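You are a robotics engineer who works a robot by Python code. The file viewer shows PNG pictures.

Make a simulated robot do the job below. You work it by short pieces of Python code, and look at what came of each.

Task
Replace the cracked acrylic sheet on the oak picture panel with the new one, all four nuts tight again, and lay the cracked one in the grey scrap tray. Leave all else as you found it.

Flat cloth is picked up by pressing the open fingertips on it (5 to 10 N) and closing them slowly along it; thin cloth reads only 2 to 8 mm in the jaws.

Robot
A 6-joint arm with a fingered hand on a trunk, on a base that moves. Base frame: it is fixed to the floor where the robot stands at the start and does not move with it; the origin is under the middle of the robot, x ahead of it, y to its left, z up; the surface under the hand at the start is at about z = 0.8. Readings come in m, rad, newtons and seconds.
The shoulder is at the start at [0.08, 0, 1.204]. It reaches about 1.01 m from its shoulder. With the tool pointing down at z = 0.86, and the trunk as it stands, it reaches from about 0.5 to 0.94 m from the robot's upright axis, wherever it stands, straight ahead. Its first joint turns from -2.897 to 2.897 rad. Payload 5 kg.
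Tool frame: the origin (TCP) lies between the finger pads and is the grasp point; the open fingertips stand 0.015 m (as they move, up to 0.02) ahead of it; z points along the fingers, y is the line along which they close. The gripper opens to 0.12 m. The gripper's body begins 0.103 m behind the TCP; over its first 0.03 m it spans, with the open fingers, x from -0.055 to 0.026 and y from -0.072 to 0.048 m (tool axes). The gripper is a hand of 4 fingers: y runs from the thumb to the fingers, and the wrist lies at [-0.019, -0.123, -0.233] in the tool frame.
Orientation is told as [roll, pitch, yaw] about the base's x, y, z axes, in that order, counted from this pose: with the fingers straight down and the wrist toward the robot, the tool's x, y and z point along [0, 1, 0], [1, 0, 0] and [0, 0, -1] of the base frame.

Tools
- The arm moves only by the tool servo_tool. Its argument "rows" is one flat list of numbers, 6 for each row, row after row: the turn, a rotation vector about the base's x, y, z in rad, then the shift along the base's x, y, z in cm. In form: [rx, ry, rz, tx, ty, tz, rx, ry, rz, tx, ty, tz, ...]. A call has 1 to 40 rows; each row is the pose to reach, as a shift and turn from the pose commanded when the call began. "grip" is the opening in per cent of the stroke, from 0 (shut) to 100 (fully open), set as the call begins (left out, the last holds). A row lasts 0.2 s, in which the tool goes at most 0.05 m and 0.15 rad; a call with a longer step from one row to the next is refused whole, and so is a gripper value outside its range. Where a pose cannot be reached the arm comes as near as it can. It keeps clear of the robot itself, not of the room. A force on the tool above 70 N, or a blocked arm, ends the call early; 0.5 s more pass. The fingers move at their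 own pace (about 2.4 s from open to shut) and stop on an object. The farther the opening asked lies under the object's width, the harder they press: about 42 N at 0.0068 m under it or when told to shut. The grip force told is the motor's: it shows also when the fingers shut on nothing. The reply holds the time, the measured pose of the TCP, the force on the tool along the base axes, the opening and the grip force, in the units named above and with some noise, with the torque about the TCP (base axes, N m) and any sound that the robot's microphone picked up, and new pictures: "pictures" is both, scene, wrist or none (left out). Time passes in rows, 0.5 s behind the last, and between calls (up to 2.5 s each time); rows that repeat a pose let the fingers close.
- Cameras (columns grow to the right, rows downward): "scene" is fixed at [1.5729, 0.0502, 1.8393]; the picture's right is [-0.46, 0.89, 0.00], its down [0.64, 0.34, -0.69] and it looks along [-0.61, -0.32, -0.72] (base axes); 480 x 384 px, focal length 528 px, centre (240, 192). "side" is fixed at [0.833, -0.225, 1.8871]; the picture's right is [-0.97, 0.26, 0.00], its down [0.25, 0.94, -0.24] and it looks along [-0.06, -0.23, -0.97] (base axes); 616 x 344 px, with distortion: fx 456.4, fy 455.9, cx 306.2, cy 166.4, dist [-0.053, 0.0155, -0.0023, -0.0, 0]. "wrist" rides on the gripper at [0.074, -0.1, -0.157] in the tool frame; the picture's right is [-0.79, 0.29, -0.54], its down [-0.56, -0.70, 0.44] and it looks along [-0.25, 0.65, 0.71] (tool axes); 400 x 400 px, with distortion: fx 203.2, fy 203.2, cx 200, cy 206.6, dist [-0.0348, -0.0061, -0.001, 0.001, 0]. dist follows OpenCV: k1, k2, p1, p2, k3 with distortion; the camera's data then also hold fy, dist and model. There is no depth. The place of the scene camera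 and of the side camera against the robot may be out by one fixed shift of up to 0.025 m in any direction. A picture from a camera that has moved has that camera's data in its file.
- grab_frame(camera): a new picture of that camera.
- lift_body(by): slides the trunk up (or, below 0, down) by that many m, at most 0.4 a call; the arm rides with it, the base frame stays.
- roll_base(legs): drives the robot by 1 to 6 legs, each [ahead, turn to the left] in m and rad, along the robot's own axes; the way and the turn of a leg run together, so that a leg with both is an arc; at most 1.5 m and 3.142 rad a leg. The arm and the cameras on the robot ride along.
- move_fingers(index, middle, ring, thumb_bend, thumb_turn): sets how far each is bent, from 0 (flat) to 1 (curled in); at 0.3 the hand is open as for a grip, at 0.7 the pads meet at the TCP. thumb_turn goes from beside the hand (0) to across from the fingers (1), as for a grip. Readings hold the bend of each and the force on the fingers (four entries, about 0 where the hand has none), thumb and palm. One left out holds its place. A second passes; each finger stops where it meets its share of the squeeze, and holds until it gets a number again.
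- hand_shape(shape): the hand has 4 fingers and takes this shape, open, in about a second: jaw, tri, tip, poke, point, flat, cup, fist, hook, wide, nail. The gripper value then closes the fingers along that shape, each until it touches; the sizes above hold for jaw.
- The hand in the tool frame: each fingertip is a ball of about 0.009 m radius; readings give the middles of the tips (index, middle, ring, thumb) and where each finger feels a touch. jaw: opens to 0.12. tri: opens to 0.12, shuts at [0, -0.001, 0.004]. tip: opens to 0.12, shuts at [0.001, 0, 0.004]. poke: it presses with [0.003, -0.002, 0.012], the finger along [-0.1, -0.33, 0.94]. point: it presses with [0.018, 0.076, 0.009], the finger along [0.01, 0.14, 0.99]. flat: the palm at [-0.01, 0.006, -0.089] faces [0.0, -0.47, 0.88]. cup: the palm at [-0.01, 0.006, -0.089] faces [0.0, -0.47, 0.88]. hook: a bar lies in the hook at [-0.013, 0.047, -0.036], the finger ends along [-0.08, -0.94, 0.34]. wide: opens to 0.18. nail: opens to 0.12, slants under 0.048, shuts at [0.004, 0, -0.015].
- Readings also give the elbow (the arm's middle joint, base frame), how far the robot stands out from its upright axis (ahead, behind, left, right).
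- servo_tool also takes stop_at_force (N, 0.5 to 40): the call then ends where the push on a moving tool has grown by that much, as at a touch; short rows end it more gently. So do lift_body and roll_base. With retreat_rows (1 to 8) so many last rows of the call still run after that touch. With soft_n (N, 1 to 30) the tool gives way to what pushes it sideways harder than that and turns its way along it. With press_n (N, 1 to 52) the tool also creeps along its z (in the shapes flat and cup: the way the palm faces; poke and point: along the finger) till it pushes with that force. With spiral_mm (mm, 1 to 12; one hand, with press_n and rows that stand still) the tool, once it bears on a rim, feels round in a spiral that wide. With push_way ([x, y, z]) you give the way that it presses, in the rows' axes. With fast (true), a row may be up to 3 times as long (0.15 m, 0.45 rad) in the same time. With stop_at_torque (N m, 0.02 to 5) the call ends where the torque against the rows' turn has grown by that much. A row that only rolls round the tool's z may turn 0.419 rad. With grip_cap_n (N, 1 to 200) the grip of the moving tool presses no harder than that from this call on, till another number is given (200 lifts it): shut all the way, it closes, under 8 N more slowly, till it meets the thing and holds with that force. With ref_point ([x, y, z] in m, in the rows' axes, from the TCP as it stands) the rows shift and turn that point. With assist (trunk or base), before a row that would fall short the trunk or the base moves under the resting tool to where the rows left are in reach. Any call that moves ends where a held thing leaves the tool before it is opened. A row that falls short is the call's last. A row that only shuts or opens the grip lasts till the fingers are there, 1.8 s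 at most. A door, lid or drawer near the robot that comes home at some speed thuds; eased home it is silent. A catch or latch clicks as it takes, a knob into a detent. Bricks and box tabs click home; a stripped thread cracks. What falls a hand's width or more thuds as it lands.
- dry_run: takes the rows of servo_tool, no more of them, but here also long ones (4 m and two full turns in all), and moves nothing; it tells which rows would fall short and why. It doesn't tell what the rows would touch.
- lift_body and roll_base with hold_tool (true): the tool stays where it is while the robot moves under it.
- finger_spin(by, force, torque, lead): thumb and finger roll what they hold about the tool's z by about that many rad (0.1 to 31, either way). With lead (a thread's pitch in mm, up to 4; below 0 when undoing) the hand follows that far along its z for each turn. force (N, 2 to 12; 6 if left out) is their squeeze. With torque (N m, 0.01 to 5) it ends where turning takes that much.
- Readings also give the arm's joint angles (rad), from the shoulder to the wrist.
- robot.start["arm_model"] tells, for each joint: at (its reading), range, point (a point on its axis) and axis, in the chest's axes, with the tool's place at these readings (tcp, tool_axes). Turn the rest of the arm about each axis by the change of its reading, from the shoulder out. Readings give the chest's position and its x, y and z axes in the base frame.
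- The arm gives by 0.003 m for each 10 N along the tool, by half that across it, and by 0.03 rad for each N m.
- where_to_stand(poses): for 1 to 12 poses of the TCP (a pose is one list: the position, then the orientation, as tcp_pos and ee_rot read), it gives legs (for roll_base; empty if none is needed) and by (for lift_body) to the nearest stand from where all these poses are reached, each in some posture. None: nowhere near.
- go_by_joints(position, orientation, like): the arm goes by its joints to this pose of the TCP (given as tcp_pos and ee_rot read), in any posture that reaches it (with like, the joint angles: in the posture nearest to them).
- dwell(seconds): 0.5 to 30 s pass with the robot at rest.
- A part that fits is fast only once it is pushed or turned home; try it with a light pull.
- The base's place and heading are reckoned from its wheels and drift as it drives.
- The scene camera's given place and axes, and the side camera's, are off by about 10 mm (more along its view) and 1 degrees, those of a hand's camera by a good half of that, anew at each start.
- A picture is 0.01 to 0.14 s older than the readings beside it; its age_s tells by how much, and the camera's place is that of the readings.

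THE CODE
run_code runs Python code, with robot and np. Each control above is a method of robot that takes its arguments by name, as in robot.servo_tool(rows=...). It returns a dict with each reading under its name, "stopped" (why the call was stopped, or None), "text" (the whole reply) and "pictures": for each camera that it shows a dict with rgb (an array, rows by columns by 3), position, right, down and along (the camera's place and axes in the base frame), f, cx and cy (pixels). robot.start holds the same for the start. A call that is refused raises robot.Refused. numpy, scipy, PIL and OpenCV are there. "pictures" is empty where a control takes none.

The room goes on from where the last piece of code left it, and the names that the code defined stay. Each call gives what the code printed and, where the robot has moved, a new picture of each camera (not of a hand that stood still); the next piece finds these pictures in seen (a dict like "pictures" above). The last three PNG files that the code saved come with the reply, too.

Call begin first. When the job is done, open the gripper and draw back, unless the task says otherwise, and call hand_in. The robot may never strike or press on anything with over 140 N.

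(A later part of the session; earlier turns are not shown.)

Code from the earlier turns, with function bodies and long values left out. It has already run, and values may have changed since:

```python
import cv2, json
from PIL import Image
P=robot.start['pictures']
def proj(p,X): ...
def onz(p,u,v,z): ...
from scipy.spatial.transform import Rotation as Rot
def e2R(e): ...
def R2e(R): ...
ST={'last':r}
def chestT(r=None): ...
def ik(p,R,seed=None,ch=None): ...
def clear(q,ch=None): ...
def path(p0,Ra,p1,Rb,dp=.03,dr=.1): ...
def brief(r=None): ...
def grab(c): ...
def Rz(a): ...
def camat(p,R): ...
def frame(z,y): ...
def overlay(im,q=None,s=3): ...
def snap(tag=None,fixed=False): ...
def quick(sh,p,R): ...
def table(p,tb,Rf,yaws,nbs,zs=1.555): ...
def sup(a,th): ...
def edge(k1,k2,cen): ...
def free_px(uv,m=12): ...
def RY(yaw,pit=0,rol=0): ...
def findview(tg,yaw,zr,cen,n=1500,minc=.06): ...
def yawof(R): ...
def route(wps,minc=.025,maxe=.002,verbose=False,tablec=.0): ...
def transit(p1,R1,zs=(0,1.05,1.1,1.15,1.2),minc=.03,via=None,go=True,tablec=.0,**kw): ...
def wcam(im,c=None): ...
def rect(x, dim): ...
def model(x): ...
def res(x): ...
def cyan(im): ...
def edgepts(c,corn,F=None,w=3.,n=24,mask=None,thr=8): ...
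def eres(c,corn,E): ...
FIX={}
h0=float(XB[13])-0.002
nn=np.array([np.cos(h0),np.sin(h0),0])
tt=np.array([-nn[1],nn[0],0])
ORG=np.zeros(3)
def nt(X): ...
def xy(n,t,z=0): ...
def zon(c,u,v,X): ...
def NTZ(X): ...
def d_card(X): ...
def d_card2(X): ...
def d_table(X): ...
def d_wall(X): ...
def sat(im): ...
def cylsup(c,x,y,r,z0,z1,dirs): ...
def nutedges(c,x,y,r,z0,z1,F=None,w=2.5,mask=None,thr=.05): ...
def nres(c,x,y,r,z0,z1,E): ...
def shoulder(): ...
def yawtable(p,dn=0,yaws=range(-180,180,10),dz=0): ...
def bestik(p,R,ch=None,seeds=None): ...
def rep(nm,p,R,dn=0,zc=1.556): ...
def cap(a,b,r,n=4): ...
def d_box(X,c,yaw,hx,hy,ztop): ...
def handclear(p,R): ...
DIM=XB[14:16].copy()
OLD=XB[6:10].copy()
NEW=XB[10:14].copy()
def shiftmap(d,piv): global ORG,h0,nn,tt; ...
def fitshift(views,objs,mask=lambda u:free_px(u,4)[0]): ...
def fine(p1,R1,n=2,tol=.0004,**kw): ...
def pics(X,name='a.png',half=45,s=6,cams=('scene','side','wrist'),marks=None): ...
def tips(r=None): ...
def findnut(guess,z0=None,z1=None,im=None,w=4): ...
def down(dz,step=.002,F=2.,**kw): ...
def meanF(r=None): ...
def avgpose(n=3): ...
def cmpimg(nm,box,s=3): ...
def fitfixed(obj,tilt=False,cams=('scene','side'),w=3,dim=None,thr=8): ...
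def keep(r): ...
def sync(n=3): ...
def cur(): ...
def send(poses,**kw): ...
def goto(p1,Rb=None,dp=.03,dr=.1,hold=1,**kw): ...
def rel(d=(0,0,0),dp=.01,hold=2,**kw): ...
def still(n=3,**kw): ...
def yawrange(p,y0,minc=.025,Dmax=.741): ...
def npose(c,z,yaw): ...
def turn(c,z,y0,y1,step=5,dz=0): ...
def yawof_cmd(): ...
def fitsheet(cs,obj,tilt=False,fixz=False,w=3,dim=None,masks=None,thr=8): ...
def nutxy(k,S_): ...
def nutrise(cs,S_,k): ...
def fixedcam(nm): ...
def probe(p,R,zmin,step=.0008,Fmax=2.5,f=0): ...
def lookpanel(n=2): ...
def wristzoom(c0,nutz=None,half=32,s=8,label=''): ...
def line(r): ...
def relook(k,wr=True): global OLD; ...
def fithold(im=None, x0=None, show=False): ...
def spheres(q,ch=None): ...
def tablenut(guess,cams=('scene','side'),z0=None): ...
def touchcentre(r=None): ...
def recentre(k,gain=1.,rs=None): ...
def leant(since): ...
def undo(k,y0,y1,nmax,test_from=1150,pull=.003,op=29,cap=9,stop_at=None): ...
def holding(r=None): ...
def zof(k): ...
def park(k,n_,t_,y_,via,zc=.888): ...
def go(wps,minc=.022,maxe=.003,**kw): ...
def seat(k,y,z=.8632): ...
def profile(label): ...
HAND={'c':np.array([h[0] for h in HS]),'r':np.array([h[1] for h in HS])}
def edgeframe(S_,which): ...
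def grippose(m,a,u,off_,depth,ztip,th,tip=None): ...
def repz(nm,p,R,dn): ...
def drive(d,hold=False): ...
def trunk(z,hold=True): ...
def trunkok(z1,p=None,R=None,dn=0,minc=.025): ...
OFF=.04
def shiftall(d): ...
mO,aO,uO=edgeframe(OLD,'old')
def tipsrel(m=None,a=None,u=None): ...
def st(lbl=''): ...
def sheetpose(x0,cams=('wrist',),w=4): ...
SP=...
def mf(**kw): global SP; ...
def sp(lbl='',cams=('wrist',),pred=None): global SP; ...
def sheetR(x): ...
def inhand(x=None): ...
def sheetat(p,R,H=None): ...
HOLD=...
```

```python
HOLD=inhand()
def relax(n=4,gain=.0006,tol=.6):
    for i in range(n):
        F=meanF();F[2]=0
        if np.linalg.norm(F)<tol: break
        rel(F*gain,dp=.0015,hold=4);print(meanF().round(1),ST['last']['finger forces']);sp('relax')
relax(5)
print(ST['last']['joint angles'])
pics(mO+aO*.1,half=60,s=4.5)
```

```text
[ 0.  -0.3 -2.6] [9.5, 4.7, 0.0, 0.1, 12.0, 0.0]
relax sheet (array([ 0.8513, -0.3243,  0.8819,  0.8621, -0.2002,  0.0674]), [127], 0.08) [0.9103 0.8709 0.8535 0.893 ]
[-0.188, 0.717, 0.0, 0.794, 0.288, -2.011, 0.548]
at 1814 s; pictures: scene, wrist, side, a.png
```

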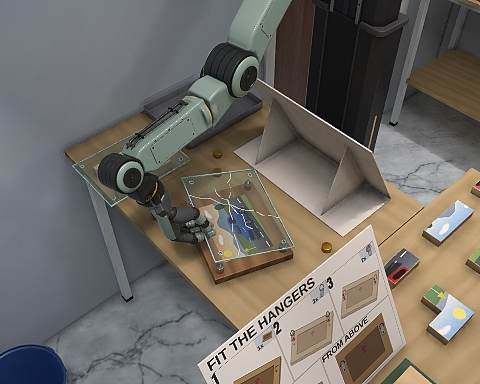

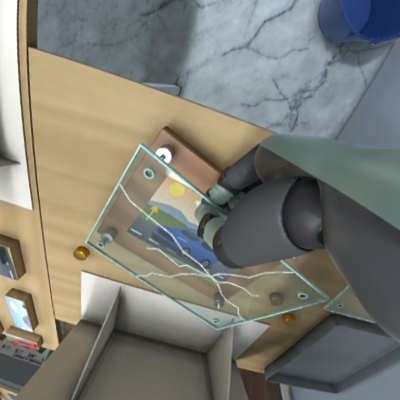

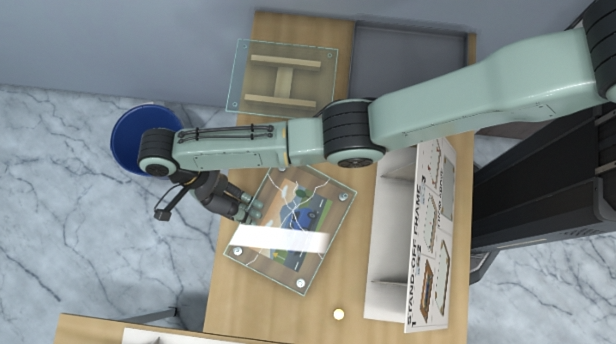

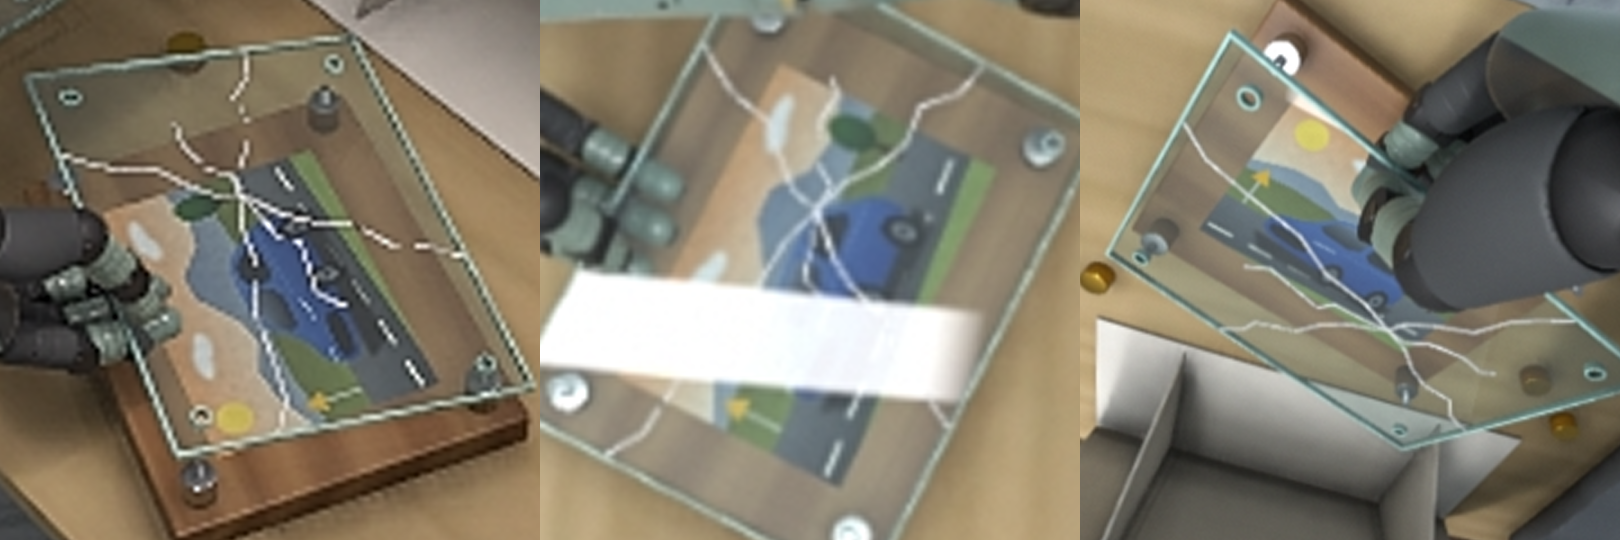

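```python
HOLD=inhand()
def lift(by):
    r=keep(robot.lift_body(by=float(by),stop_at_force=8));print('lift',r['stopped'],r['chest position'],r['ft_force'],r['finger forces']);sync(2);return r
lift(.012);sp('a',pred=sheetat(*cur()));HOLD=inhand()
lift(.025);sp('b',pred=sheetat(*cur()));HOLD=inhand();print(HOLD[0])
r=keep(robot.dwell(seconds=8));print(meanF(),r['finger forces']);sp('c');print(inhand()[0]);HOLD=inhand()
pics(mO+aO*.1,half=60,s=4.5)
```

```text
lift None [0.3519, -0.3176, 1.4675] [0.5, 0.1, -3.2] [9.2, 4.7, 0.0, 0.0, 11.6, 0.0]
a sheet (array([ 0.8519, -0.3239,  0.8944,  0.8586, -0.1986,  0.0698]), [126], 0.07) [0.923  0.8838 0.8658 0.905 ]
lift None [0.3533, -0.3173, 1.4924] [0.6, 0.3, -1.8] [9.5, 4.9, 0.0, 0.0, 12.0, 0.0]
b sheet (array([ 0.8508, -0.3229,  0.9201,  0.8542, -0.1951,  0.0634]), [130], 0.06) [0.9475 0.909  0.8927 0.9312]
[-0.0344  0.0127  0.0776]
[-0.04  0.06 -2.36] [9.4, 4.9, 0.0, 0.0, 11.9, 0.1]
c sheet (array([ 0.8507, -0.3228,  0.9201,  0.8541, -0.1952,  0.0627]), [130], 0.06) [0.9475 0.9089 0.8928 0.9313]
[-0.0343  0.0128  0.0776]
at 1828 s; pictures: scene, wrist, side, a.png
```

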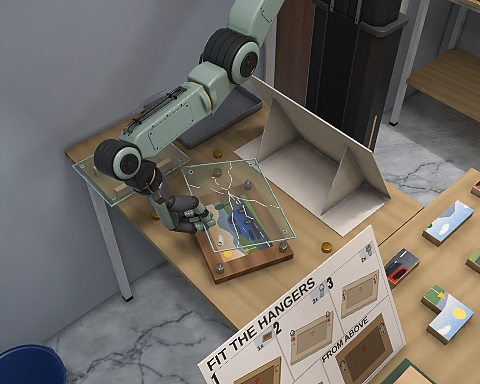

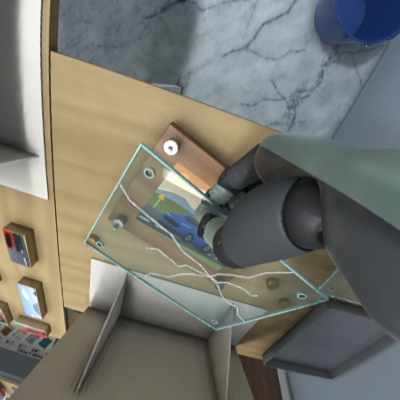

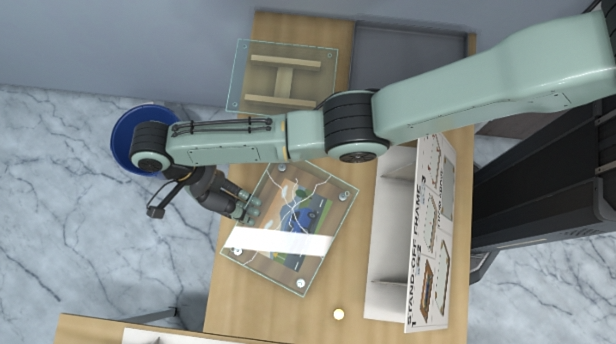

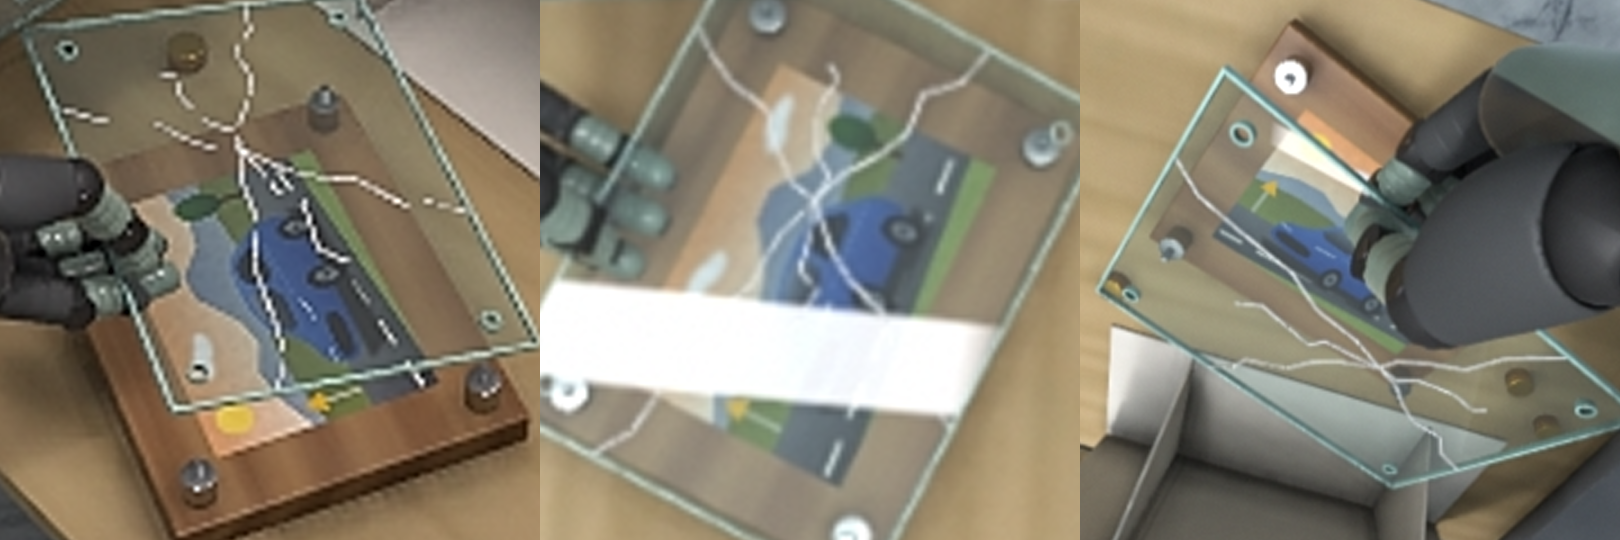

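```python
GRID=np.array([[u,v,0] for u in np.linspace(-.13,.13,7) for v in np.linspace(-.1,.1,5)])
PANEL=OLD.copy()
def adir(psi): return nn*np.cos(np.radians(psi))+tt*np.sin(np.radians(psi))
def carry(n_,t_,z_,psi,th):
    R=sup(adir(psi),th);return xy(n_,t_,z_)-R@HOLD[0],R
def sheetclear(p,R,skip=()):
    X=p+(HOLD[0]+GRID@HOLD[1].T)@R.T
    d={'s.card':d_card(X).min(),'s.card2':d_card2(X).min(),'s.wall':d_wall(X).min(),'s.panel':d_box(X,PANEL[:2],PANEL[3],.13,.1,.86).min(),'s.new':d_box(X,NEW[:2],NEW[3],.13,.1,.837).min(),'s.tray':d_box(X,xy(.664,-.448),h0,.148,.117,.837).min()}
    return {k:(round(float(v),3),'') for k,v in d.items() if k not in skip}
def sim(steps,skip=()):
    p,R=cur();c=chestT();cp=c[0].copy();q=np.array(ST['last']['joint angles'])
    for s in steps:
        w={};me=0;j6=0;j7=0;j4=9
        if s[0]=='tool': seq=[(p+d,Rot.from_rotvec(rv).as_matrix()@R,cp) for rv,d in path(p,R,s[1],s[2],.02,.07)]
        elif s[0]=='trunk': seq=[(p,R,np.r_[cp[:2],cp[2]+(s[1]-cp[2])*a]) for a in np.linspace(.2,1,5)]
        elif s[0]=='base': seq=[(p,R,cp+c[1][:,0]*s[1]*a) for a in np.linspace(.2,1,5)]
        elif s[0]=='lift': seq=[(p+[0,0,s[1]*a],R,cp+[0,0,s[1]*a]) for a in np.linspace(.2,1,5)]
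        elif s[0]=='drive': seq=[(p+c[1][:,0]*s[1]*a,R,cp+c[1][:,0]*s[1]*a) for a in np.linspace(.2,1,5)]
        for p,R,cp in seq:
            q,e=ik(p,R,q,(cp,c[1]));me=max(me,e);j6=max(j6,abs(q[5]));j7=max(j7,abs(q[6]));j4=min(j4,q[3])
            d=clear(q,(cp,c[1]))
            if HOLD is not None: d.update(sheetclear(p,R,skip))
            for k,v in d.items():
                if k not in w or v[0]<w[k][0]: w[k]=v
        print(s[0],'err %.4f j4 %.2f j6 %.2f j7 %.2f'%(me,j4,j6,j7),q.round(2),{k:v for k,v in w.items() if v[0]<.06})
print(nt(SP[:3]),np.degrees(np.arctan2(aO@tt,aO@nn)))
steps=[('trunk',1.51),('tool',*carry(.915,-.06,.925,180,24)),('trunk',1.545),('tool',*carry(.92,-.13,.925,210,26)),('trunk',1.559),('tool',*carry(.935,-.2,.925,235,26)),('base',-.06),('tool',*carry(.93,-.30,.925,262,28)),('base',-.065),('tool',*carry(.86,-.43,.925,270,36)),('tool',*carry(.664,-.458,.905,270,37))]
sim(steps)
```

```text
[ 0.9089 -0.0145  0.9201] 160.8735729195885
trunk err 0.0000 j4 0.72 j6 2.01 j7 0.55 [-0.19  0.73  0.    0.72  0.28 -1.96  0.53] {'s.panel': (0.032, '')}
tool err 0.0000 j4 0.72 j6 2.00 j7 0.47 [-0.24  0.74  0.    0.77  0.11 -2.    0.24] {'s.panel': (0.032, '')}
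trunk err 0.0000 j4 0.58 j6 1.98 j7 0.23 [-0.24  0.78  0.    0.58  0.11 -1.86  0.22] {'s.panel': (0.033, '')}
tool err 0.0000 j4 0.60 j6 1.98 j7 0.25 [-0.32  0.63  0.    0.89 -0.11 -1.98 -0.25] {'s.panel': (0.03, '')}
trunk err 0.0000 j4 0.83 j6 1.97 j7 0.25 [-0.32  0.64  0.    0.83 -0.11 -1.93 -0.25] {'s.panel': (0.03, '')}
tool err 0.0000 j4 0.87 j6 1.97 j7 0.72 [-0.34  0.46  0.    1.14 -0.3  -1.97 -0.72] {'s.panel': (0.028, ''), 's.new': (0.059, '')}
base err 0.0000 j4 0.80 j6 1.95 j7 0.72 [-0.31  0.66  0.    0.8  -0.3  -1.82 -0.7 ] {'s.panel': (0.057, ''), 's.new': (0.059, '')}
tool err 0.0000 j4 0.92 j6 1.87 j7 1.34 [-0.21  0.29  0.    1.43 -0.43 -1.84 -1.34] {'card': (0.037, 'fore'), 's.new': (0.053, ''), 's.tray': (0.048, '')}
base err 0.0000 j4 1.16 j6 1.82 j7 1.34 [-0.19  0.46  0.    1.16 -0.42 -1.74 -1.32] {'card': (0.041, 'fore'), 's.new': (0.053, ''), 's.tray': (0.048, '')}
tool err 0.0000 j4 1.24 j6 1.77 j7 1.82 [ 0.15  0.2   0.    1.63 -0.3  -1.77 -1.82] {'card': (0.052, 'fore'), 's.wall': (0.059, ''), 's.new': (0.047, ''), 's.tray': (0.036, '')}
tool err 0.0000 j4 1.68 j6 1.78 j7 2.04 [ 0.39 -0.24  0.    2.06 -0.26 -1.7  -2.04] {'card': (0.029, 'hand'), 's.wall': (0.032, ''), 's.tray': (0.015, '')}
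at 1828 s; pictures: none, as the robot has not moved
```

```python
def glide(p1,R1,v=.009,w=.035,hold=1,**kw):
    p0,Ra=cur();rv=Rot.from_matrix(R1@Ra.T).as_rotvec();d=np.array(p1)-p0
    n=int(np.clip(np.ceil(max(np.linalg.norm(d)/v,np.linalg.norm(rv)/w)),2,38))
    s=(1-np.cos(np.pi*np.arange(1,n+1)/n))/2;s=.6*s+.4*np.arange(1,n+1)/n
    poses=[(p0+d*a,Rot.from_rotvec(rv*a).as_matrix()@Ra) for a in s];poses+=[poses[-1]]*hold
    return send(poses,**kw)
def run(steps):
    global HOLD
    t0=ST['last']['t']
    for s in steps:
        if s[0]=='tool': r=glide(s[1],s[2])
        elif s[0]=='trunk': r=trunk(s[1])
        elif s[0]=='base': r=drive(s[1],True)
        elif s[0]=='lift': r=lift(s[1])
        r=keep(robot.dwell(seconds=.6)) if not r['stopped'] else r
        print(s[0],meanF(r).round(1),r['finger forces'],r['joint angles'])
        if r['stopped'] or leant(t0): raise RuntimeError('stop')
        sp(pred=sheetat(np.array(r['tcp_pos']),e2R(r['ee_rot'])));H=inhand();print('   in hand',H[0],Rot.from_matrix(H[1]@HOLD[1].T).as_rotvec())
        if np.linalg.norm(H[0]-HOLD[0])>.015: raise RuntimeError('sheet moved')
        HOLD=H
run(steps[:9])
```

```text
trunk None [0.354, -0.3189, 1.5107]
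trunk [ 0.   0.2 -2.2] [9.5, 4.8, 0.1, 0.0, 11.8, 0.0] [-0.188, 0.735, 0.0, 0.714, 0.279, -1.95, 0.529]
 sheet (array([ 0.8508, -0.3231,  0.9199,  0.8527, -0.1954,  0.0629]), [132], 0.05) [0.9472 0.9087 0.8925 0.931 ]
   in hand [-0.0342  0.0127  0.0777] [0.0018 0.0013 0.0007]
tool [ 0.   0.  -2.2] [9.3, 4.6, 0.0, 0.0, 11.6, 0.0] [-0.244, 0.742, 0.0, 0.757, 0.117, -1.998, 0.241]
 sheet (array([ 0.8397, -0.3648,  0.9245,  1.168 , -0.2463,  0.0566]), [102], 0.07) [0.956  0.9076 0.893  0.9414]
   in hand [-0.0312  0.0125  0.0793] [ 0.0089  0.0135 -0.0012]
trunk None [0.3539, -0.3178, 1.5443]
trunk [-0.2 -0.1 -2.6] [9.3, 4.7, 0.0, 0.0, 11.7, 0.1] [-0.244, 0.792, 0.0, 0.555, 0.112, -1.847, 0.216]
 sheet (array([ 0.8402, -0.3643,  0.9249,  1.1703, -0.2508,  0.0517]), [101], 0.09) [0.9561 0.9069 0.8936 0.9429]
   in hand [-0.0318  0.011   0.0781] [-0.0038 -0.0012  0.0006]
tool [-0.2 -0.2 -2.4] [9.3, 4.5, 0.0, 0.1, 11.6, 0.0] [-0.319, 0.628, 0.0, 0.899, -0.117, -1.983, -0.253]
 sheet (array([ 0.8198, -0.4322,  0.9265,  1.6776, -0.3022,  0.0563]), [135], 0.08) [0.9633 0.9042 0.8898 0.9489]
   in hand [-0.0308  0.0119  0.0775] [-0.01    0.0138  0.0066]
trunk None [0.3522, -0.3184, 1.5594]
trunk [ 0.  -0.  -2.2] [9.2, 4.6, 0.0, 0.0, 11.7, 0.0] [-0.319, 0.641, 0.0, 0.836, -0.115, -1.932, -0.246]
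 sheet (array([ 0.82  , -0.432 ,  0.9266,  1.674 , -0.3031,  0.0549]), [132], 0.07) [0.9632 0.904  0.8899 0.9492]
   in hand [-0.0297  0.0109  0.0791] [-0.001   0.0036  0.0003]
tool [-0.1 -0.  -2.4] [9.3, 4.5, 0.0, 0.1, 11.5, 0.0] [-0.34, 0.457, 0.0, 1.148, -0.302, -1.976, -0.719]
 sheet (array([ 0.8049, -0.5022,  0.9264,  2.1033, -0.3021,  0.0555]), [123], 0.07) [0.963  0.904  0.8898 0.9489]
   in hand [-0.028   0.0104  0.0794] [-0.004   0.0072  0.0109]
base None [ 0.375  -0.1771  0.    ] -0.0242
base [ 0.1 -0.  -2.4] [9.4, 4.7, 0.0, 0.0, 11.6, 0.0] [-0.309, 0.658, 0.0, 0.801, -0.298, -1.827, -0.705]
 sheet (array([ 0.8039, -0.5011,  0.9258,  2.0969, -0.3028,  0.0556]), [126], 0.06) [0.9625 0.9033 0.8891 0.9483]
   in hand [-0.0279  0.0112  0.0803] [0.0004 0.0066 0.0029]
tool [-0.6 -0.4 -2.8] [9.4, 4.5, 0.1, 0.0, 11.6, 0.0] [-0.215, 0.291, 0.0, 1.424, -0.431, -1.84, -1.332]
 sheet (array([ 0.7652, -0.5976,  0.9262,  2.5466, -0.3347,  0.0502]), [90], 0.05) [0.9652 0.8999 0.8872 0.9524]
   in hand [-0.0283  0.0116  0.0809] [0.0007 0.0118 0.0011]
base None [ 0.3123 -0.1773  0.    ] -0.0272
base [ 0.  -0.1 -2.5] [9.4, 4.5, 0.0, 0.0, 11.6, 0.1] [-0.188, 0.468, 0.0, 1.152, -0.424, -1.742, -1.314]
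 sheet (array([ 0.7652, -0.5979,  0.9259,  2.5401, -0.3362,  0.0497]), [89], 0.04) [0.965  0.8995 0.8868 0.9523]
   in hand [-0.027   0.0111  0.0807] [-0.0006  0.0085  0.0042]
at 1857 s; pictures: scene, wrist, side
```

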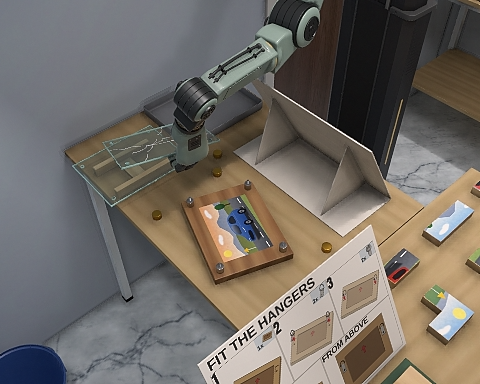

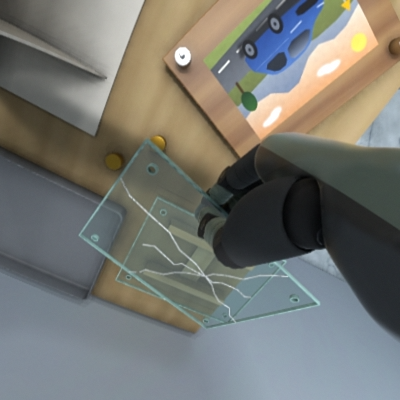

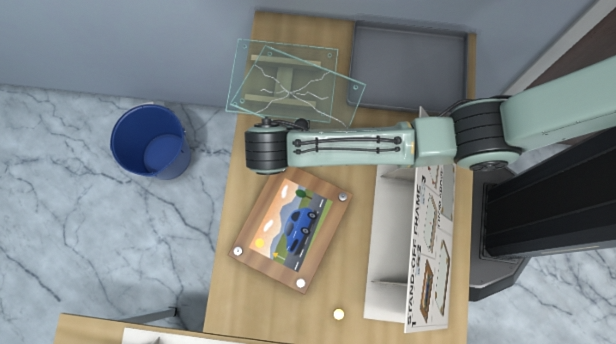

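```python
a_=sheetpose(SP,('wrist',))[0];b_=sheetpose(SP,('scene','side'));print(a_,b_,a_-b_[0])
def wrap(a): return (a+np.pi)%(2*np.pi)-np.pi
def carry2(n_,t_,z_,yaw,th,roll=0):
    psi=np.degrees(yaw-h0)+90
    for i in range(4):
        R=Rot.from_rotvec(adir(psi)*np.radians(roll)).as_matrix()@sup(adir(psi),th);x=sheetat(np.zeros(3),R);psi+=np.degrees(wrap(yaw-x[3]))
    return xy(n_,t_,z_)-R@HOLD[0],R
steps=[('tool',*carry2(.86,-.43,.925,h0+np.pi,33,-2)),('tool',*carry2(.667,-.455,.905,h0+np.pi,37,-2))]
for s in steps: x=sheetat(s[1],s[2]);print(x,np.array([nt(c) for c in rect(x,DIM)]).round(3).tolist())
sim(steps)
```

```text
[ 0.7651 -0.5979  0.9259  2.5403 -0.3364  0.0497] (array([ 0.7645, -0.5991,  0.9243,  2.5461, -0.3316,  0.0611]), [89, 95], 0.09) [ 0.0007  0.0012  0.0016 -0.0059 -0.0048 -0.0114]
[ 0.6631 -0.6967  0.925   2.7938 -0.4217  0.0033] [[0.99, -0.339, 0.966], [0.99, -0.521, 0.885], [0.73, -0.521, 0.884], [0.73, -0.339, 0.965]]
[ 0.4732 -0.6545  0.905   2.7938 -0.491  -0.0057] [[0.797, -0.367, 0.951], [0.797, -0.542, 0.857], [0.537, -0.543, 0.859], [0.537, -0.368, 0.953]]
tool err 0.0000 j4 1.24 j6 1.76 j7 1.91 [ 0.11  0.18  0.    1.63 -0.35 -1.74 -1.91] {'card': (0.05, 'fore'), 's.new': (0.051, ''), 's.tray': (0.047, '')}
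tool err 0.0000 j4 1.69 j6 1.75 j7 2.15 [ 0.37 -0.25  0.    2.07 -0.26 -1.7  -2.15] {'card': (0.025, 'hand'), 's.wall': (0.043, ''), 's.new': (0.054, ''), 's.tray': (0.02, '')}
at 1857 s; pictures: none, as the robot has not moved
```

```python
run(steps[:1]);s=('tool',*carry2(.667,-.455,.905,h0+np.pi,37,-2));sim([s]);run([s])
print(np.array([nt(c) for c in rect(SP,DIM)]).round(3).tolist(),clear(np.array(ST['last']['joint angles'])))
pics(xy(.664,-.448,.84),half=75,s=3.6)
```

```text
tool [ 0.2 -0.2 -2.4] [9.3, 4.3, 0.1, 0.1, 11.5, 0.0] [0.112, 0.185, 0.0, 1.623, -0.351, -1.74, -1.908]
 sheet (array([ 0.6626, -0.6965,  0.9243,  2.7755, -0.4234, -0.    ]), [90], 0.04) [0.9651 0.8835 0.8835 0.9651]
   in hand [-0.0259  0.0111  0.081 ] [-0.0017  0.011   0.0056]
tool err 0.0000 j4 1.69 j6 1.75 j7 2.17 [ 0.37 -0.25  0.    2.07 -0.26 -1.7  -2.17] {'card': (0.026, 'hand'), 's.wall': (0.043, ''), 's.new': (0.053, ''), 's.tray': (0.02, '')}
tool [-0.2 -0.1 -2.2] [9.3, 4.1, 0.0, 0.1, 11.3, 0.0] [0.372, -0.248, 0.0, 2.065, -0.265, -1.7, -2.159]
 sheet (array([ 0.4703, -0.6541,  0.9069,  2.7669, -0.4834, -0.0086]), [114], 0.04) [0.952  0.8597 0.8618 0.9542]
   in hand [-0.0228  0.01    0.0786] [0.0055 0.0158 0.0156]
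[[0.796, -0.371, 0.952], [0.791, -0.547, 0.86], [0.532, -0.54, 0.862], [0.537, -0.365, 0.954]] {'card': (0.032, 'hand'), 'card2': (0.566, 'wrist'), 'table': (0.118, 'tip'), 'wall': (0.19, 'hand')}
at 1867 s; pictures: scene, wrist, side, a.png
```

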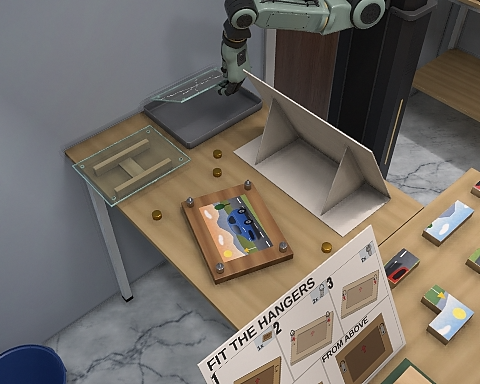

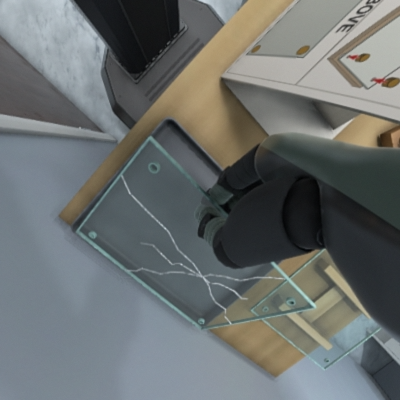

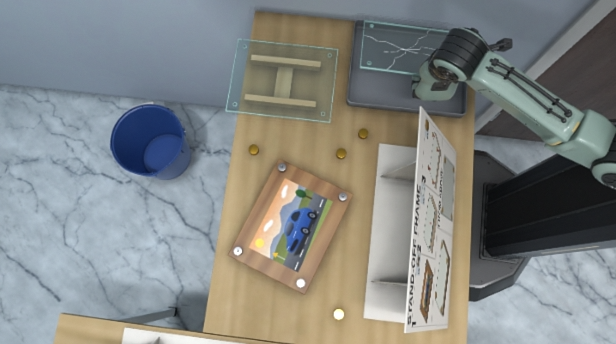

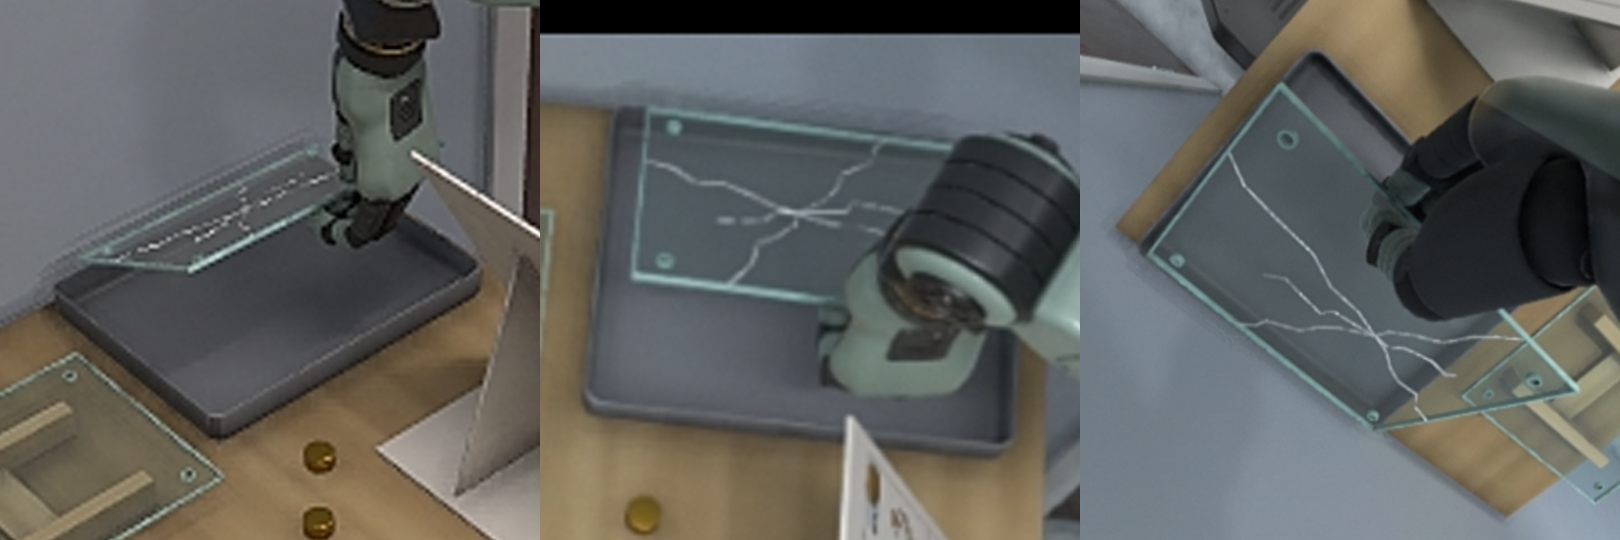

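```python
def ortho(c,n0,n1,t0,t1,z,res=3000,grid=.02):
    ns=np.arange(n1,n0,-1/res);ts=np.arange(t0,t1,1/res);N,T=np.meshgrid(ns,ts)
    X=ORG+N.ravel()[:,None]*nn+T.ravel()[:,None]*tt+[0,0,z]
    uv=proj(c,X).reshape(len(ts),len(ns),2).astype(np.float32);o=cv2.remap(np.ascontiguousarray(c['rgb']),uv[...,0],uv[...,1],cv2.INTER_CUBIC)
    for n_ in np.arange(np.ceil(n0/grid)*grid,n1,grid):
        j=int((n1-n_)*res);o[::10,min(j,o.shape[1]-1)]=(255,255,0);cv2.putText(o,'%.2f'%n_,(j-15,12),0,.4,(255,255,0),1)
    for t_ in np.arange(np.ceil(t0/grid)*grid,t1,grid):
        i=int((t_-t0)*res);o[min(i,o.shape[0]-1),::10]=(255,255,0);cv2.putText(o,'%.2f'%t_,(0,i+4),0,.4,(255,255,0),1)
    return o
Image.fromarray(ortho(dict(FIX['side'],rgb=P['side']['rgb']),.49,.84,-.59,-.30,.832)).save('a.png')
Image.fromarray(ortho(dict(FIX['scene'],rgb=P['scene']['rgb']),.49,.84,-.59,-.30,.832)).save('b.png')
```

```text
at 1867 s; pictures: a.png, b.png
```

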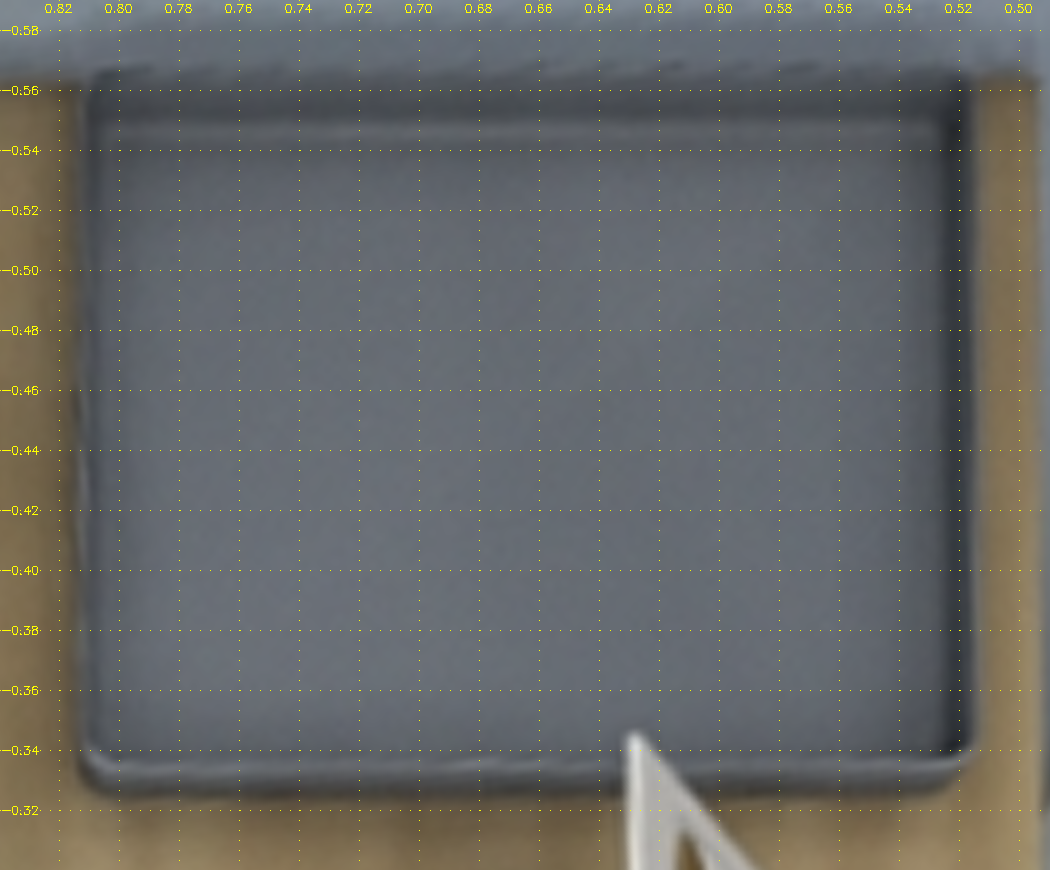

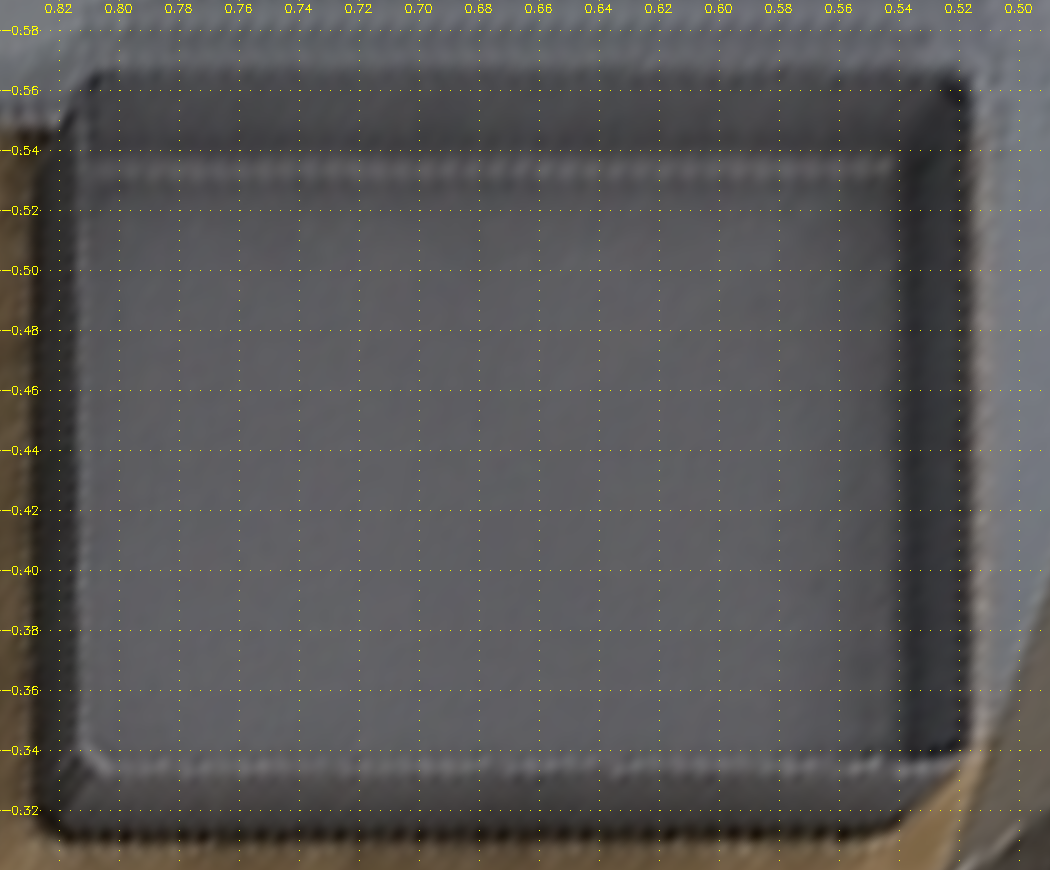

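```python
def farpose(n_,tfar,zfar,th,roll=-1.5):
    p,R=carry2(n_,0,0,h0+np.pi,th,roll);x=sheetat(p,R);C=np.array([nt(c) for c in rect(x,DIM)]);far=C[[1,2]].mean(0)
    return p+xy(0,tfar-far[1],zfar-far[2])-ORG,R
s=('tool',*farpose(.666,-.552,.842,37));sim([s],skip=('s.tray',));run([s]);print(np.array([nt(c) for c in rect(SP,DIM)]).round(3).tolist())
s=('tool',*farpose(.666,-.554,.818,37));sim([s],skip=('s.tray',));run([s]);print(np.array([nt(c) for c in rect(SP,DIM)]).round(3).tolist())
for i in range(6):
    r=rel([0,0,-.003],dp=.0015,hold=3);print(meanF().round(1),r['finger forces'],r['wrist_torque']);sp();print(np.array([nt(c) for c in rect(SP,DIM)]).round(3).tolist())
    if rect(SP,DIM)[:,2].min()<.8115 and meanF()[2]>-2.1: break
pics(xy(.664,-.448,.84),half=75,s=3.6)
```

```text
tool err 0.0000 j4 2.02 j6 1.66 j7 2.21 [ 0.42 -0.25  0.    2.02 -0.24 -1.62 -2.21] {'card': (0.037, 'hand'), 's.wall': (0.033, '')}
tool [ 0.2 -0.1 -2.7] [9.4, 4.1, 0.1, 0.0, 11.3, 0.1] [0.412, -0.253, 0.0, 2.014, -0.248, -1.618, -2.206]
 sheet (array([ 0.4686, -0.6645,  0.8865,  2.7907, -0.4841,  0.0011]), [121], 0.04) [0.9329 0.8404 0.8401 0.9326]
   in hand [-0.0229  0.0111  0.0797] [-0.0008  0.0033 -0.0001]
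[[0.796, -0.379, 0.933], [0.796, -0.554, 0.84], [0.536, -0.554, 0.84], [0.537, -0.378, 0.933]]
tool err 0.0000 j4 1.95 j6 1.59 j7 2.20 [ 0.42 -0.25  0.    1.95 -0.24 -1.56 -2.2 ] {'card': (0.043, 'hand'), 's.wall': (0.031, '')}
tool [ 0.2  0.  -2.1] [9.2, 3.9, 0.1, 0.0, 11.1, 0.1] [0.419, -0.251, 0.0, 1.948, -0.246, -1.555, -2.197]
 sheet (array([ 0.4694, -0.6675,  0.8658,  2.7877, -0.4826,  0.0026]), [128], 0.04) [0.9122 0.82   0.8193 0.9115]
   in hand [-0.0234  0.0085  0.08  ] [0.0027 0.0015 0.0019]
[[0.798, -0.381, 0.912], [0.797, -0.557, 0.82], [0.538, -0.556, 0.819], [0.539, -0.38, 0.912]]
[ 0.2  0.2 -2.2] [9.6, 4.0, 0.0, 0.0, 11.5, 0.0] [0.13, 0.06, -0.01]
 sheet (array([ 0.4683, -0.6672,  0.8617,  2.7849, -0.4866, -0.0006]), [123], 0.04) [0.908  0.8151 0.8153 0.9082]
[[0.797, -0.382, 0.908], [0.796, -0.558, 0.815], [0.536, -0.555, 0.815], [0.538, -0.38, 0.908]]
[-0.   0.2 -2.4] [9.3, 3.9, 0.0, 0.1, 11.2, 0.1] [0.13, 0.01, -0.04]
 sheet (array([ 0.467 , -0.6655,  0.858 ,  2.7838, -0.4846,  0.0007]), [128], 0.05) [0.9044 0.8118 0.8117 0.9042]
[[0.796, -0.381, 0.904], [0.794, -0.557, 0.812], [0.534, -0.554, 0.812], [0.536, -0.378, 0.904]]
[ 0.   0.2 -2.5] [9.4, 4.1, 0.0, 0.1, 11.2, 0.1] [0.12, 0.03, -0.02]
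 sheet (array([ 0.467 , -0.6677,  0.8558,  2.7795, -0.4811, -0.0033]), [122], 0.04) [0.9014 0.8094 0.8103 0.9022]
[[0.797, -0.383, 0.901], [0.794, -0.559, 0.809], [0.535, -0.556, 0.81], [0.537, -0.38, 0.902]]
[-0.1  0.1 -2.3] [8.7, 4.0, 0.0, 0.1, 10.6, 0.1] [0.14, 0.01, -0.01]
 sheet (array([ 0.4675, -0.6674,  0.8537,  2.7792, -0.4704, -0.0059]), [121], 0.04) [0.898  0.808  0.8094 0.8995]
[[0.797, -0.382, 0.898], [0.794, -0.559, 0.808], [0.535, -0.556, 0.809], [0.538, -0.379, 0.899]]
[ 0.4  0.1 -2.1] [8.6, 3.9, 0.0, 0.0, 10.3, 0.1] [0.12, 0.06, 0.02]
 sheet (array([ 0.4673, -0.6665,  0.8524,  2.7848, -0.4507, -0.0048]), [119], 0.04) [0.8951 0.8086 0.8098 0.8963]
[[0.796, -0.38, 0.895], [0.794, -0.559, 0.809], [0.535, -0.557, 0.81], [0.537, -0.378, 0.896]]
[-0.1 -0.1 -2.5] [8.5, 3.8, 0.1, 0.0, 10.3, 0.0] [0.11, 0.03, 0.04]
 sheet (array([ 0.4673, -0.6677,  0.8496,  2.7831, -0.4298, -0.0054]), [117], 0.04) [0.8903 0.8075 0.8089 0.8917]
[[0.797, -0.38, 0.89], [0.795, -0.561, 0.808], [0.535, -0.558, 0.809], [0.537, -0.378, 0.892]]
at 1878 s; pictures: scene, wrist, side, a.png
```

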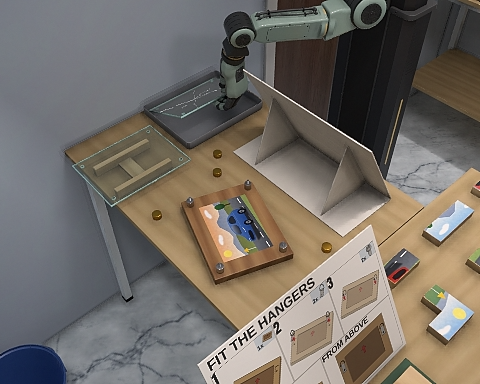

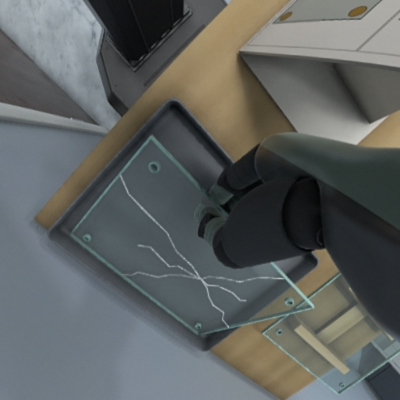

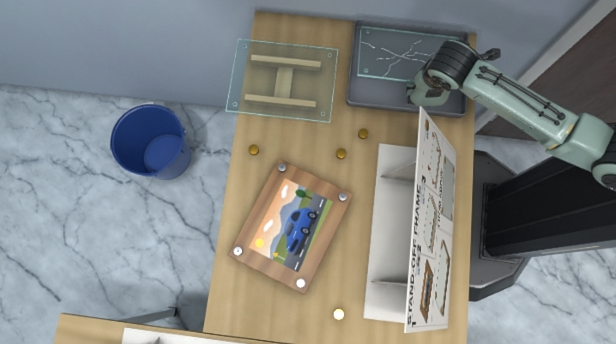

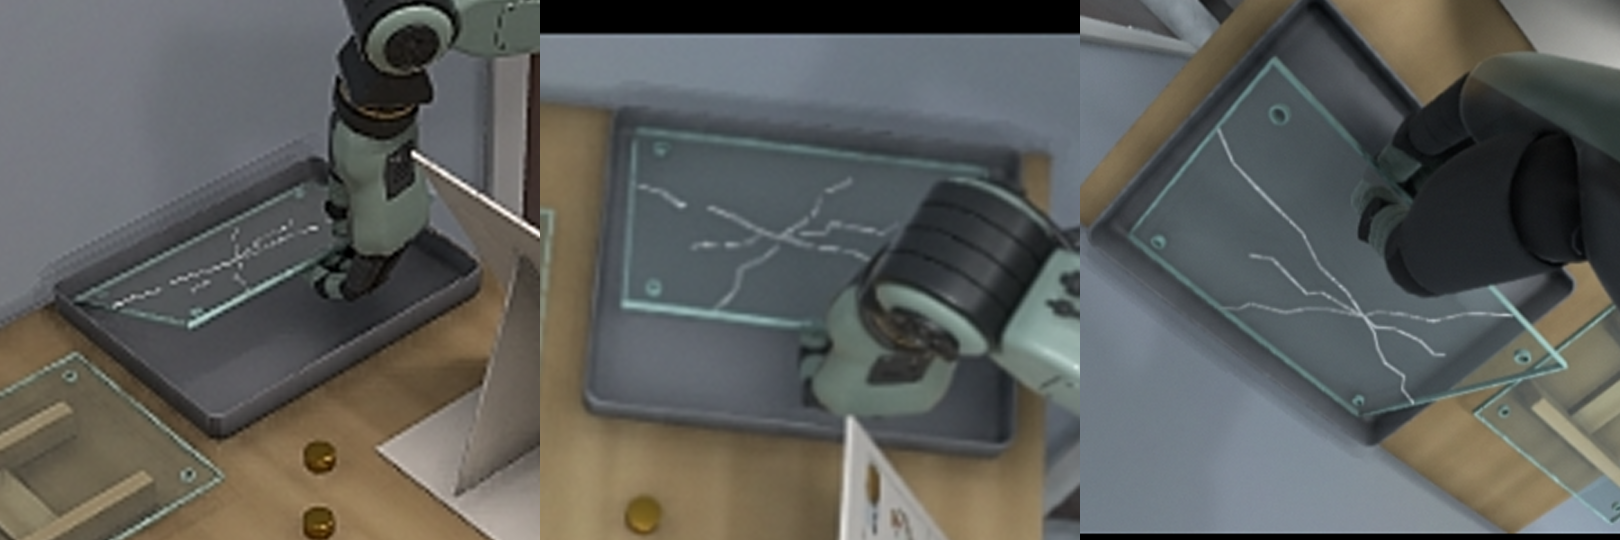

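```python
def rimclear(p,R):
    X=p+HAND['c']@R.T;N,T,Z=NTZ(X);return (np.hypot(np.maximum(0,abs(T+.3345)-.002),np.maximum(0,Z-.833))-HAND['r']).min()
def arc(dtau,dth=0,dt=0):
    p,R=cur();ti_=np.array(ST['last']['fingertips'][0]);tip=p+R@ti_;C=rect(SP,DIM);far=C[[1,2]].mean(0)
    Rm=Rot.from_rotvec(nn*(-dtau)).as_matrix();tip2=far+Rm@(tip-far)+tt*dt
    R2=Rot.from_rotvec(nn*np.radians(dth)).as_matrix()@R;p2=tip2-R2@ti_
    return p2,R2
def thof(R): return np.degrees(np.arcsin(-R[2,2]))
def corners(): print(np.array([nt(c) for c in rect(SP,DIM)]).round(3).tolist())
def tiltpred(dtau):
    C=rect(SP,DIM);far=C[[1,2]].mean(0);x=SP.copy();x[:3]=far+Rot.from_rotvec(nn*(-dtau)).as_matrix()@(x[:3]-far);x[4]+=dtau;return x
p2,R2=arc(.09,0,.002);print(thof(R2),rimclear(p2,R2),route([(p2,R2)]))
glide(p2,R2,v=.003,hold=3);print(meanF(),ST['last']['finger forces']);sp(pred=tiltpred(.09));corners()
mf(thumb_bend=.68,thumb_turn=1.0,index=.53,middle=.52,ring=.51);corners();print([nt(x) for x in tips()])
for dtau,dth in [(.06,6),(.05,7),(.04,7)]:
    p2,R2=arc(dtau,dth);print('th',thof(R2),'rim',rimclear(p2,R2),route([(p2,R2)]))
```

```text
36.985206284910724 0.019304702735360953 (True, {'card': (0.028, 'wrist'), 'card2': (0.562, 'wrist'), 'table': (0.044, 'tip'), 'wall': (0.185, 'hand')}, array([ 0.3995, -0.2585,  0.    ,  1.8592, -0.2468, -1.467 , -2.1551]))
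[-0.11 -0.02 -1.57] [9.6, 3.5, 0.0, 0.0, 11.8, 0.0]
 sheet (array([ 0.4692, -0.666 ,  0.8403,  2.7828, -0.3427, -0.0052]), [120], 0.05) [0.873  0.8063 0.8076 0.8743]
[[0.798, -0.375, 0.873], [0.796, -0.562, 0.806], [0.536, -0.559, 0.808], [0.539, -0.372, 0.874]]
{'thumb_bend': 0.68, 'thumb_turn': 1.0, 'index': 0.53, 'middle': 0.52, 'ring': 0.51} F [-0.1 -0.  -1.1] T [-0.03, -0.04, -0.05] ff [1.1, 0.0, 0.0, 0.1, 0.0, 0.0] gf 0.4 
    tips [[-0.4525, 0.2496, 0.8569], [-0.4388, 0.227, 0.8567], [-0.4234, 0.2092, 0.8571], [-0.4691, 0.2261, 0.8942]] 
    touch [[0.0163, 0.0353, -0.0197], None, None, None]
    sheet (array([ 0.4668, -0.6678,  0.8421,  2.7972, -0.3579, -0.0057]), [117], 0.07) [0.8762 0.8066 0.808  0.8776] [0.51, 0.52, 0.51, 0.71, 1.0]
[[0.795, -0.376, 0.876], [0.796, -0.562, 0.807], [0.536, -0.563, 0.808], [0.536, -0.377, 0.878]]
[array([ 0.6207, -0.3933,  0.8569]), array([ 0.6465, -0.3878,  0.8567]), array([ 0.6683, -0.3791,  0.8571]), array([ 0.6374, -0.4167,  0.8942])]
th 42.91899847068401 rim 0.014066144719379612 (True, {'card': (0.036, 'wrist'), 'card2': (0.572, 'fore'), 'table': (0.035, 'tip'), 'wall': (0.16, 'tip')}, array([ 0.4825, -0.2294,  0.    ,  1.8314, -0.1431, -1.4993, -2.2434]))
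th 43.906735914013964 rim 0.016708054320998943 (True, {'card': (0.039, 'wrist'), 'card2': (0.573, 'fore'), 'table': (0.037, 'tip'), 'wall': (0.159, 'tip')}, array([ 0.4985, -0.2236,  0.    ,  1.8351, -0.1262, -1.5153, -2.2611]))
th 43.906735914013964 rim 0.018482865448865196 (True, {'card': (0.039, 'wrist'), 'card2': (0.573, 'fore'), 'table': (0.039, 'tip'), 'wall': (0.159, 'tip')}, array([ 0.4998, -0.2234,  0.    ,  1.84  , -0.1261, -1.5202, -2.263 ]))
at 1882 s; pictures: scene, wrist, side
```

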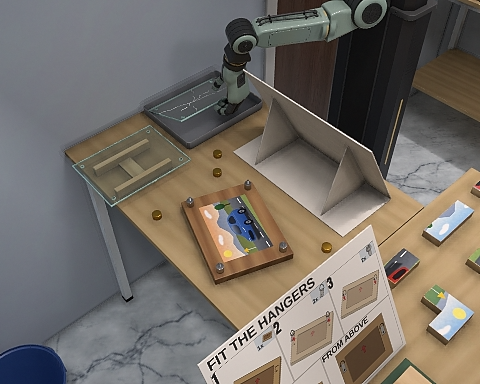

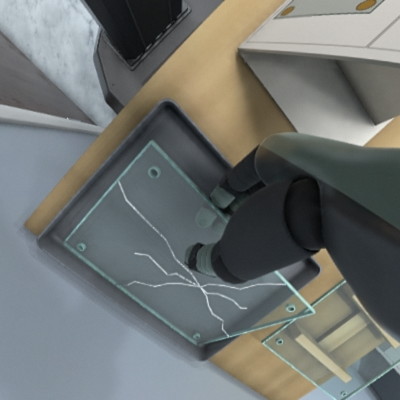

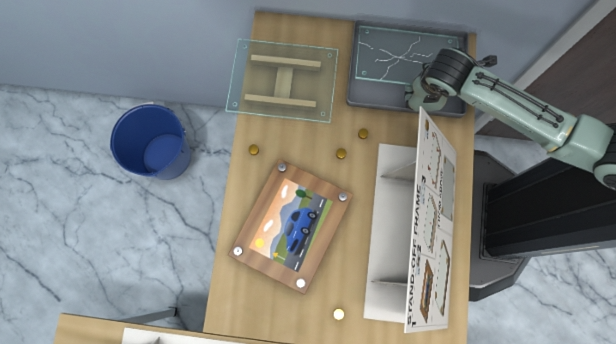

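```python
import inspect
ims={k:grab(k) for k in ['scene','side','wrist']}
for k in ims: Image.fromarray(ims[k]['rgb']).resize((ims[k]['rgb'].shape[1]*2,ims[k]['rgb'].shape[0]*2),Image.BICUBIC).save(k+'.png')
```

```text
at 1884 s; pictures: scene.png, side.png, wrist.png
```

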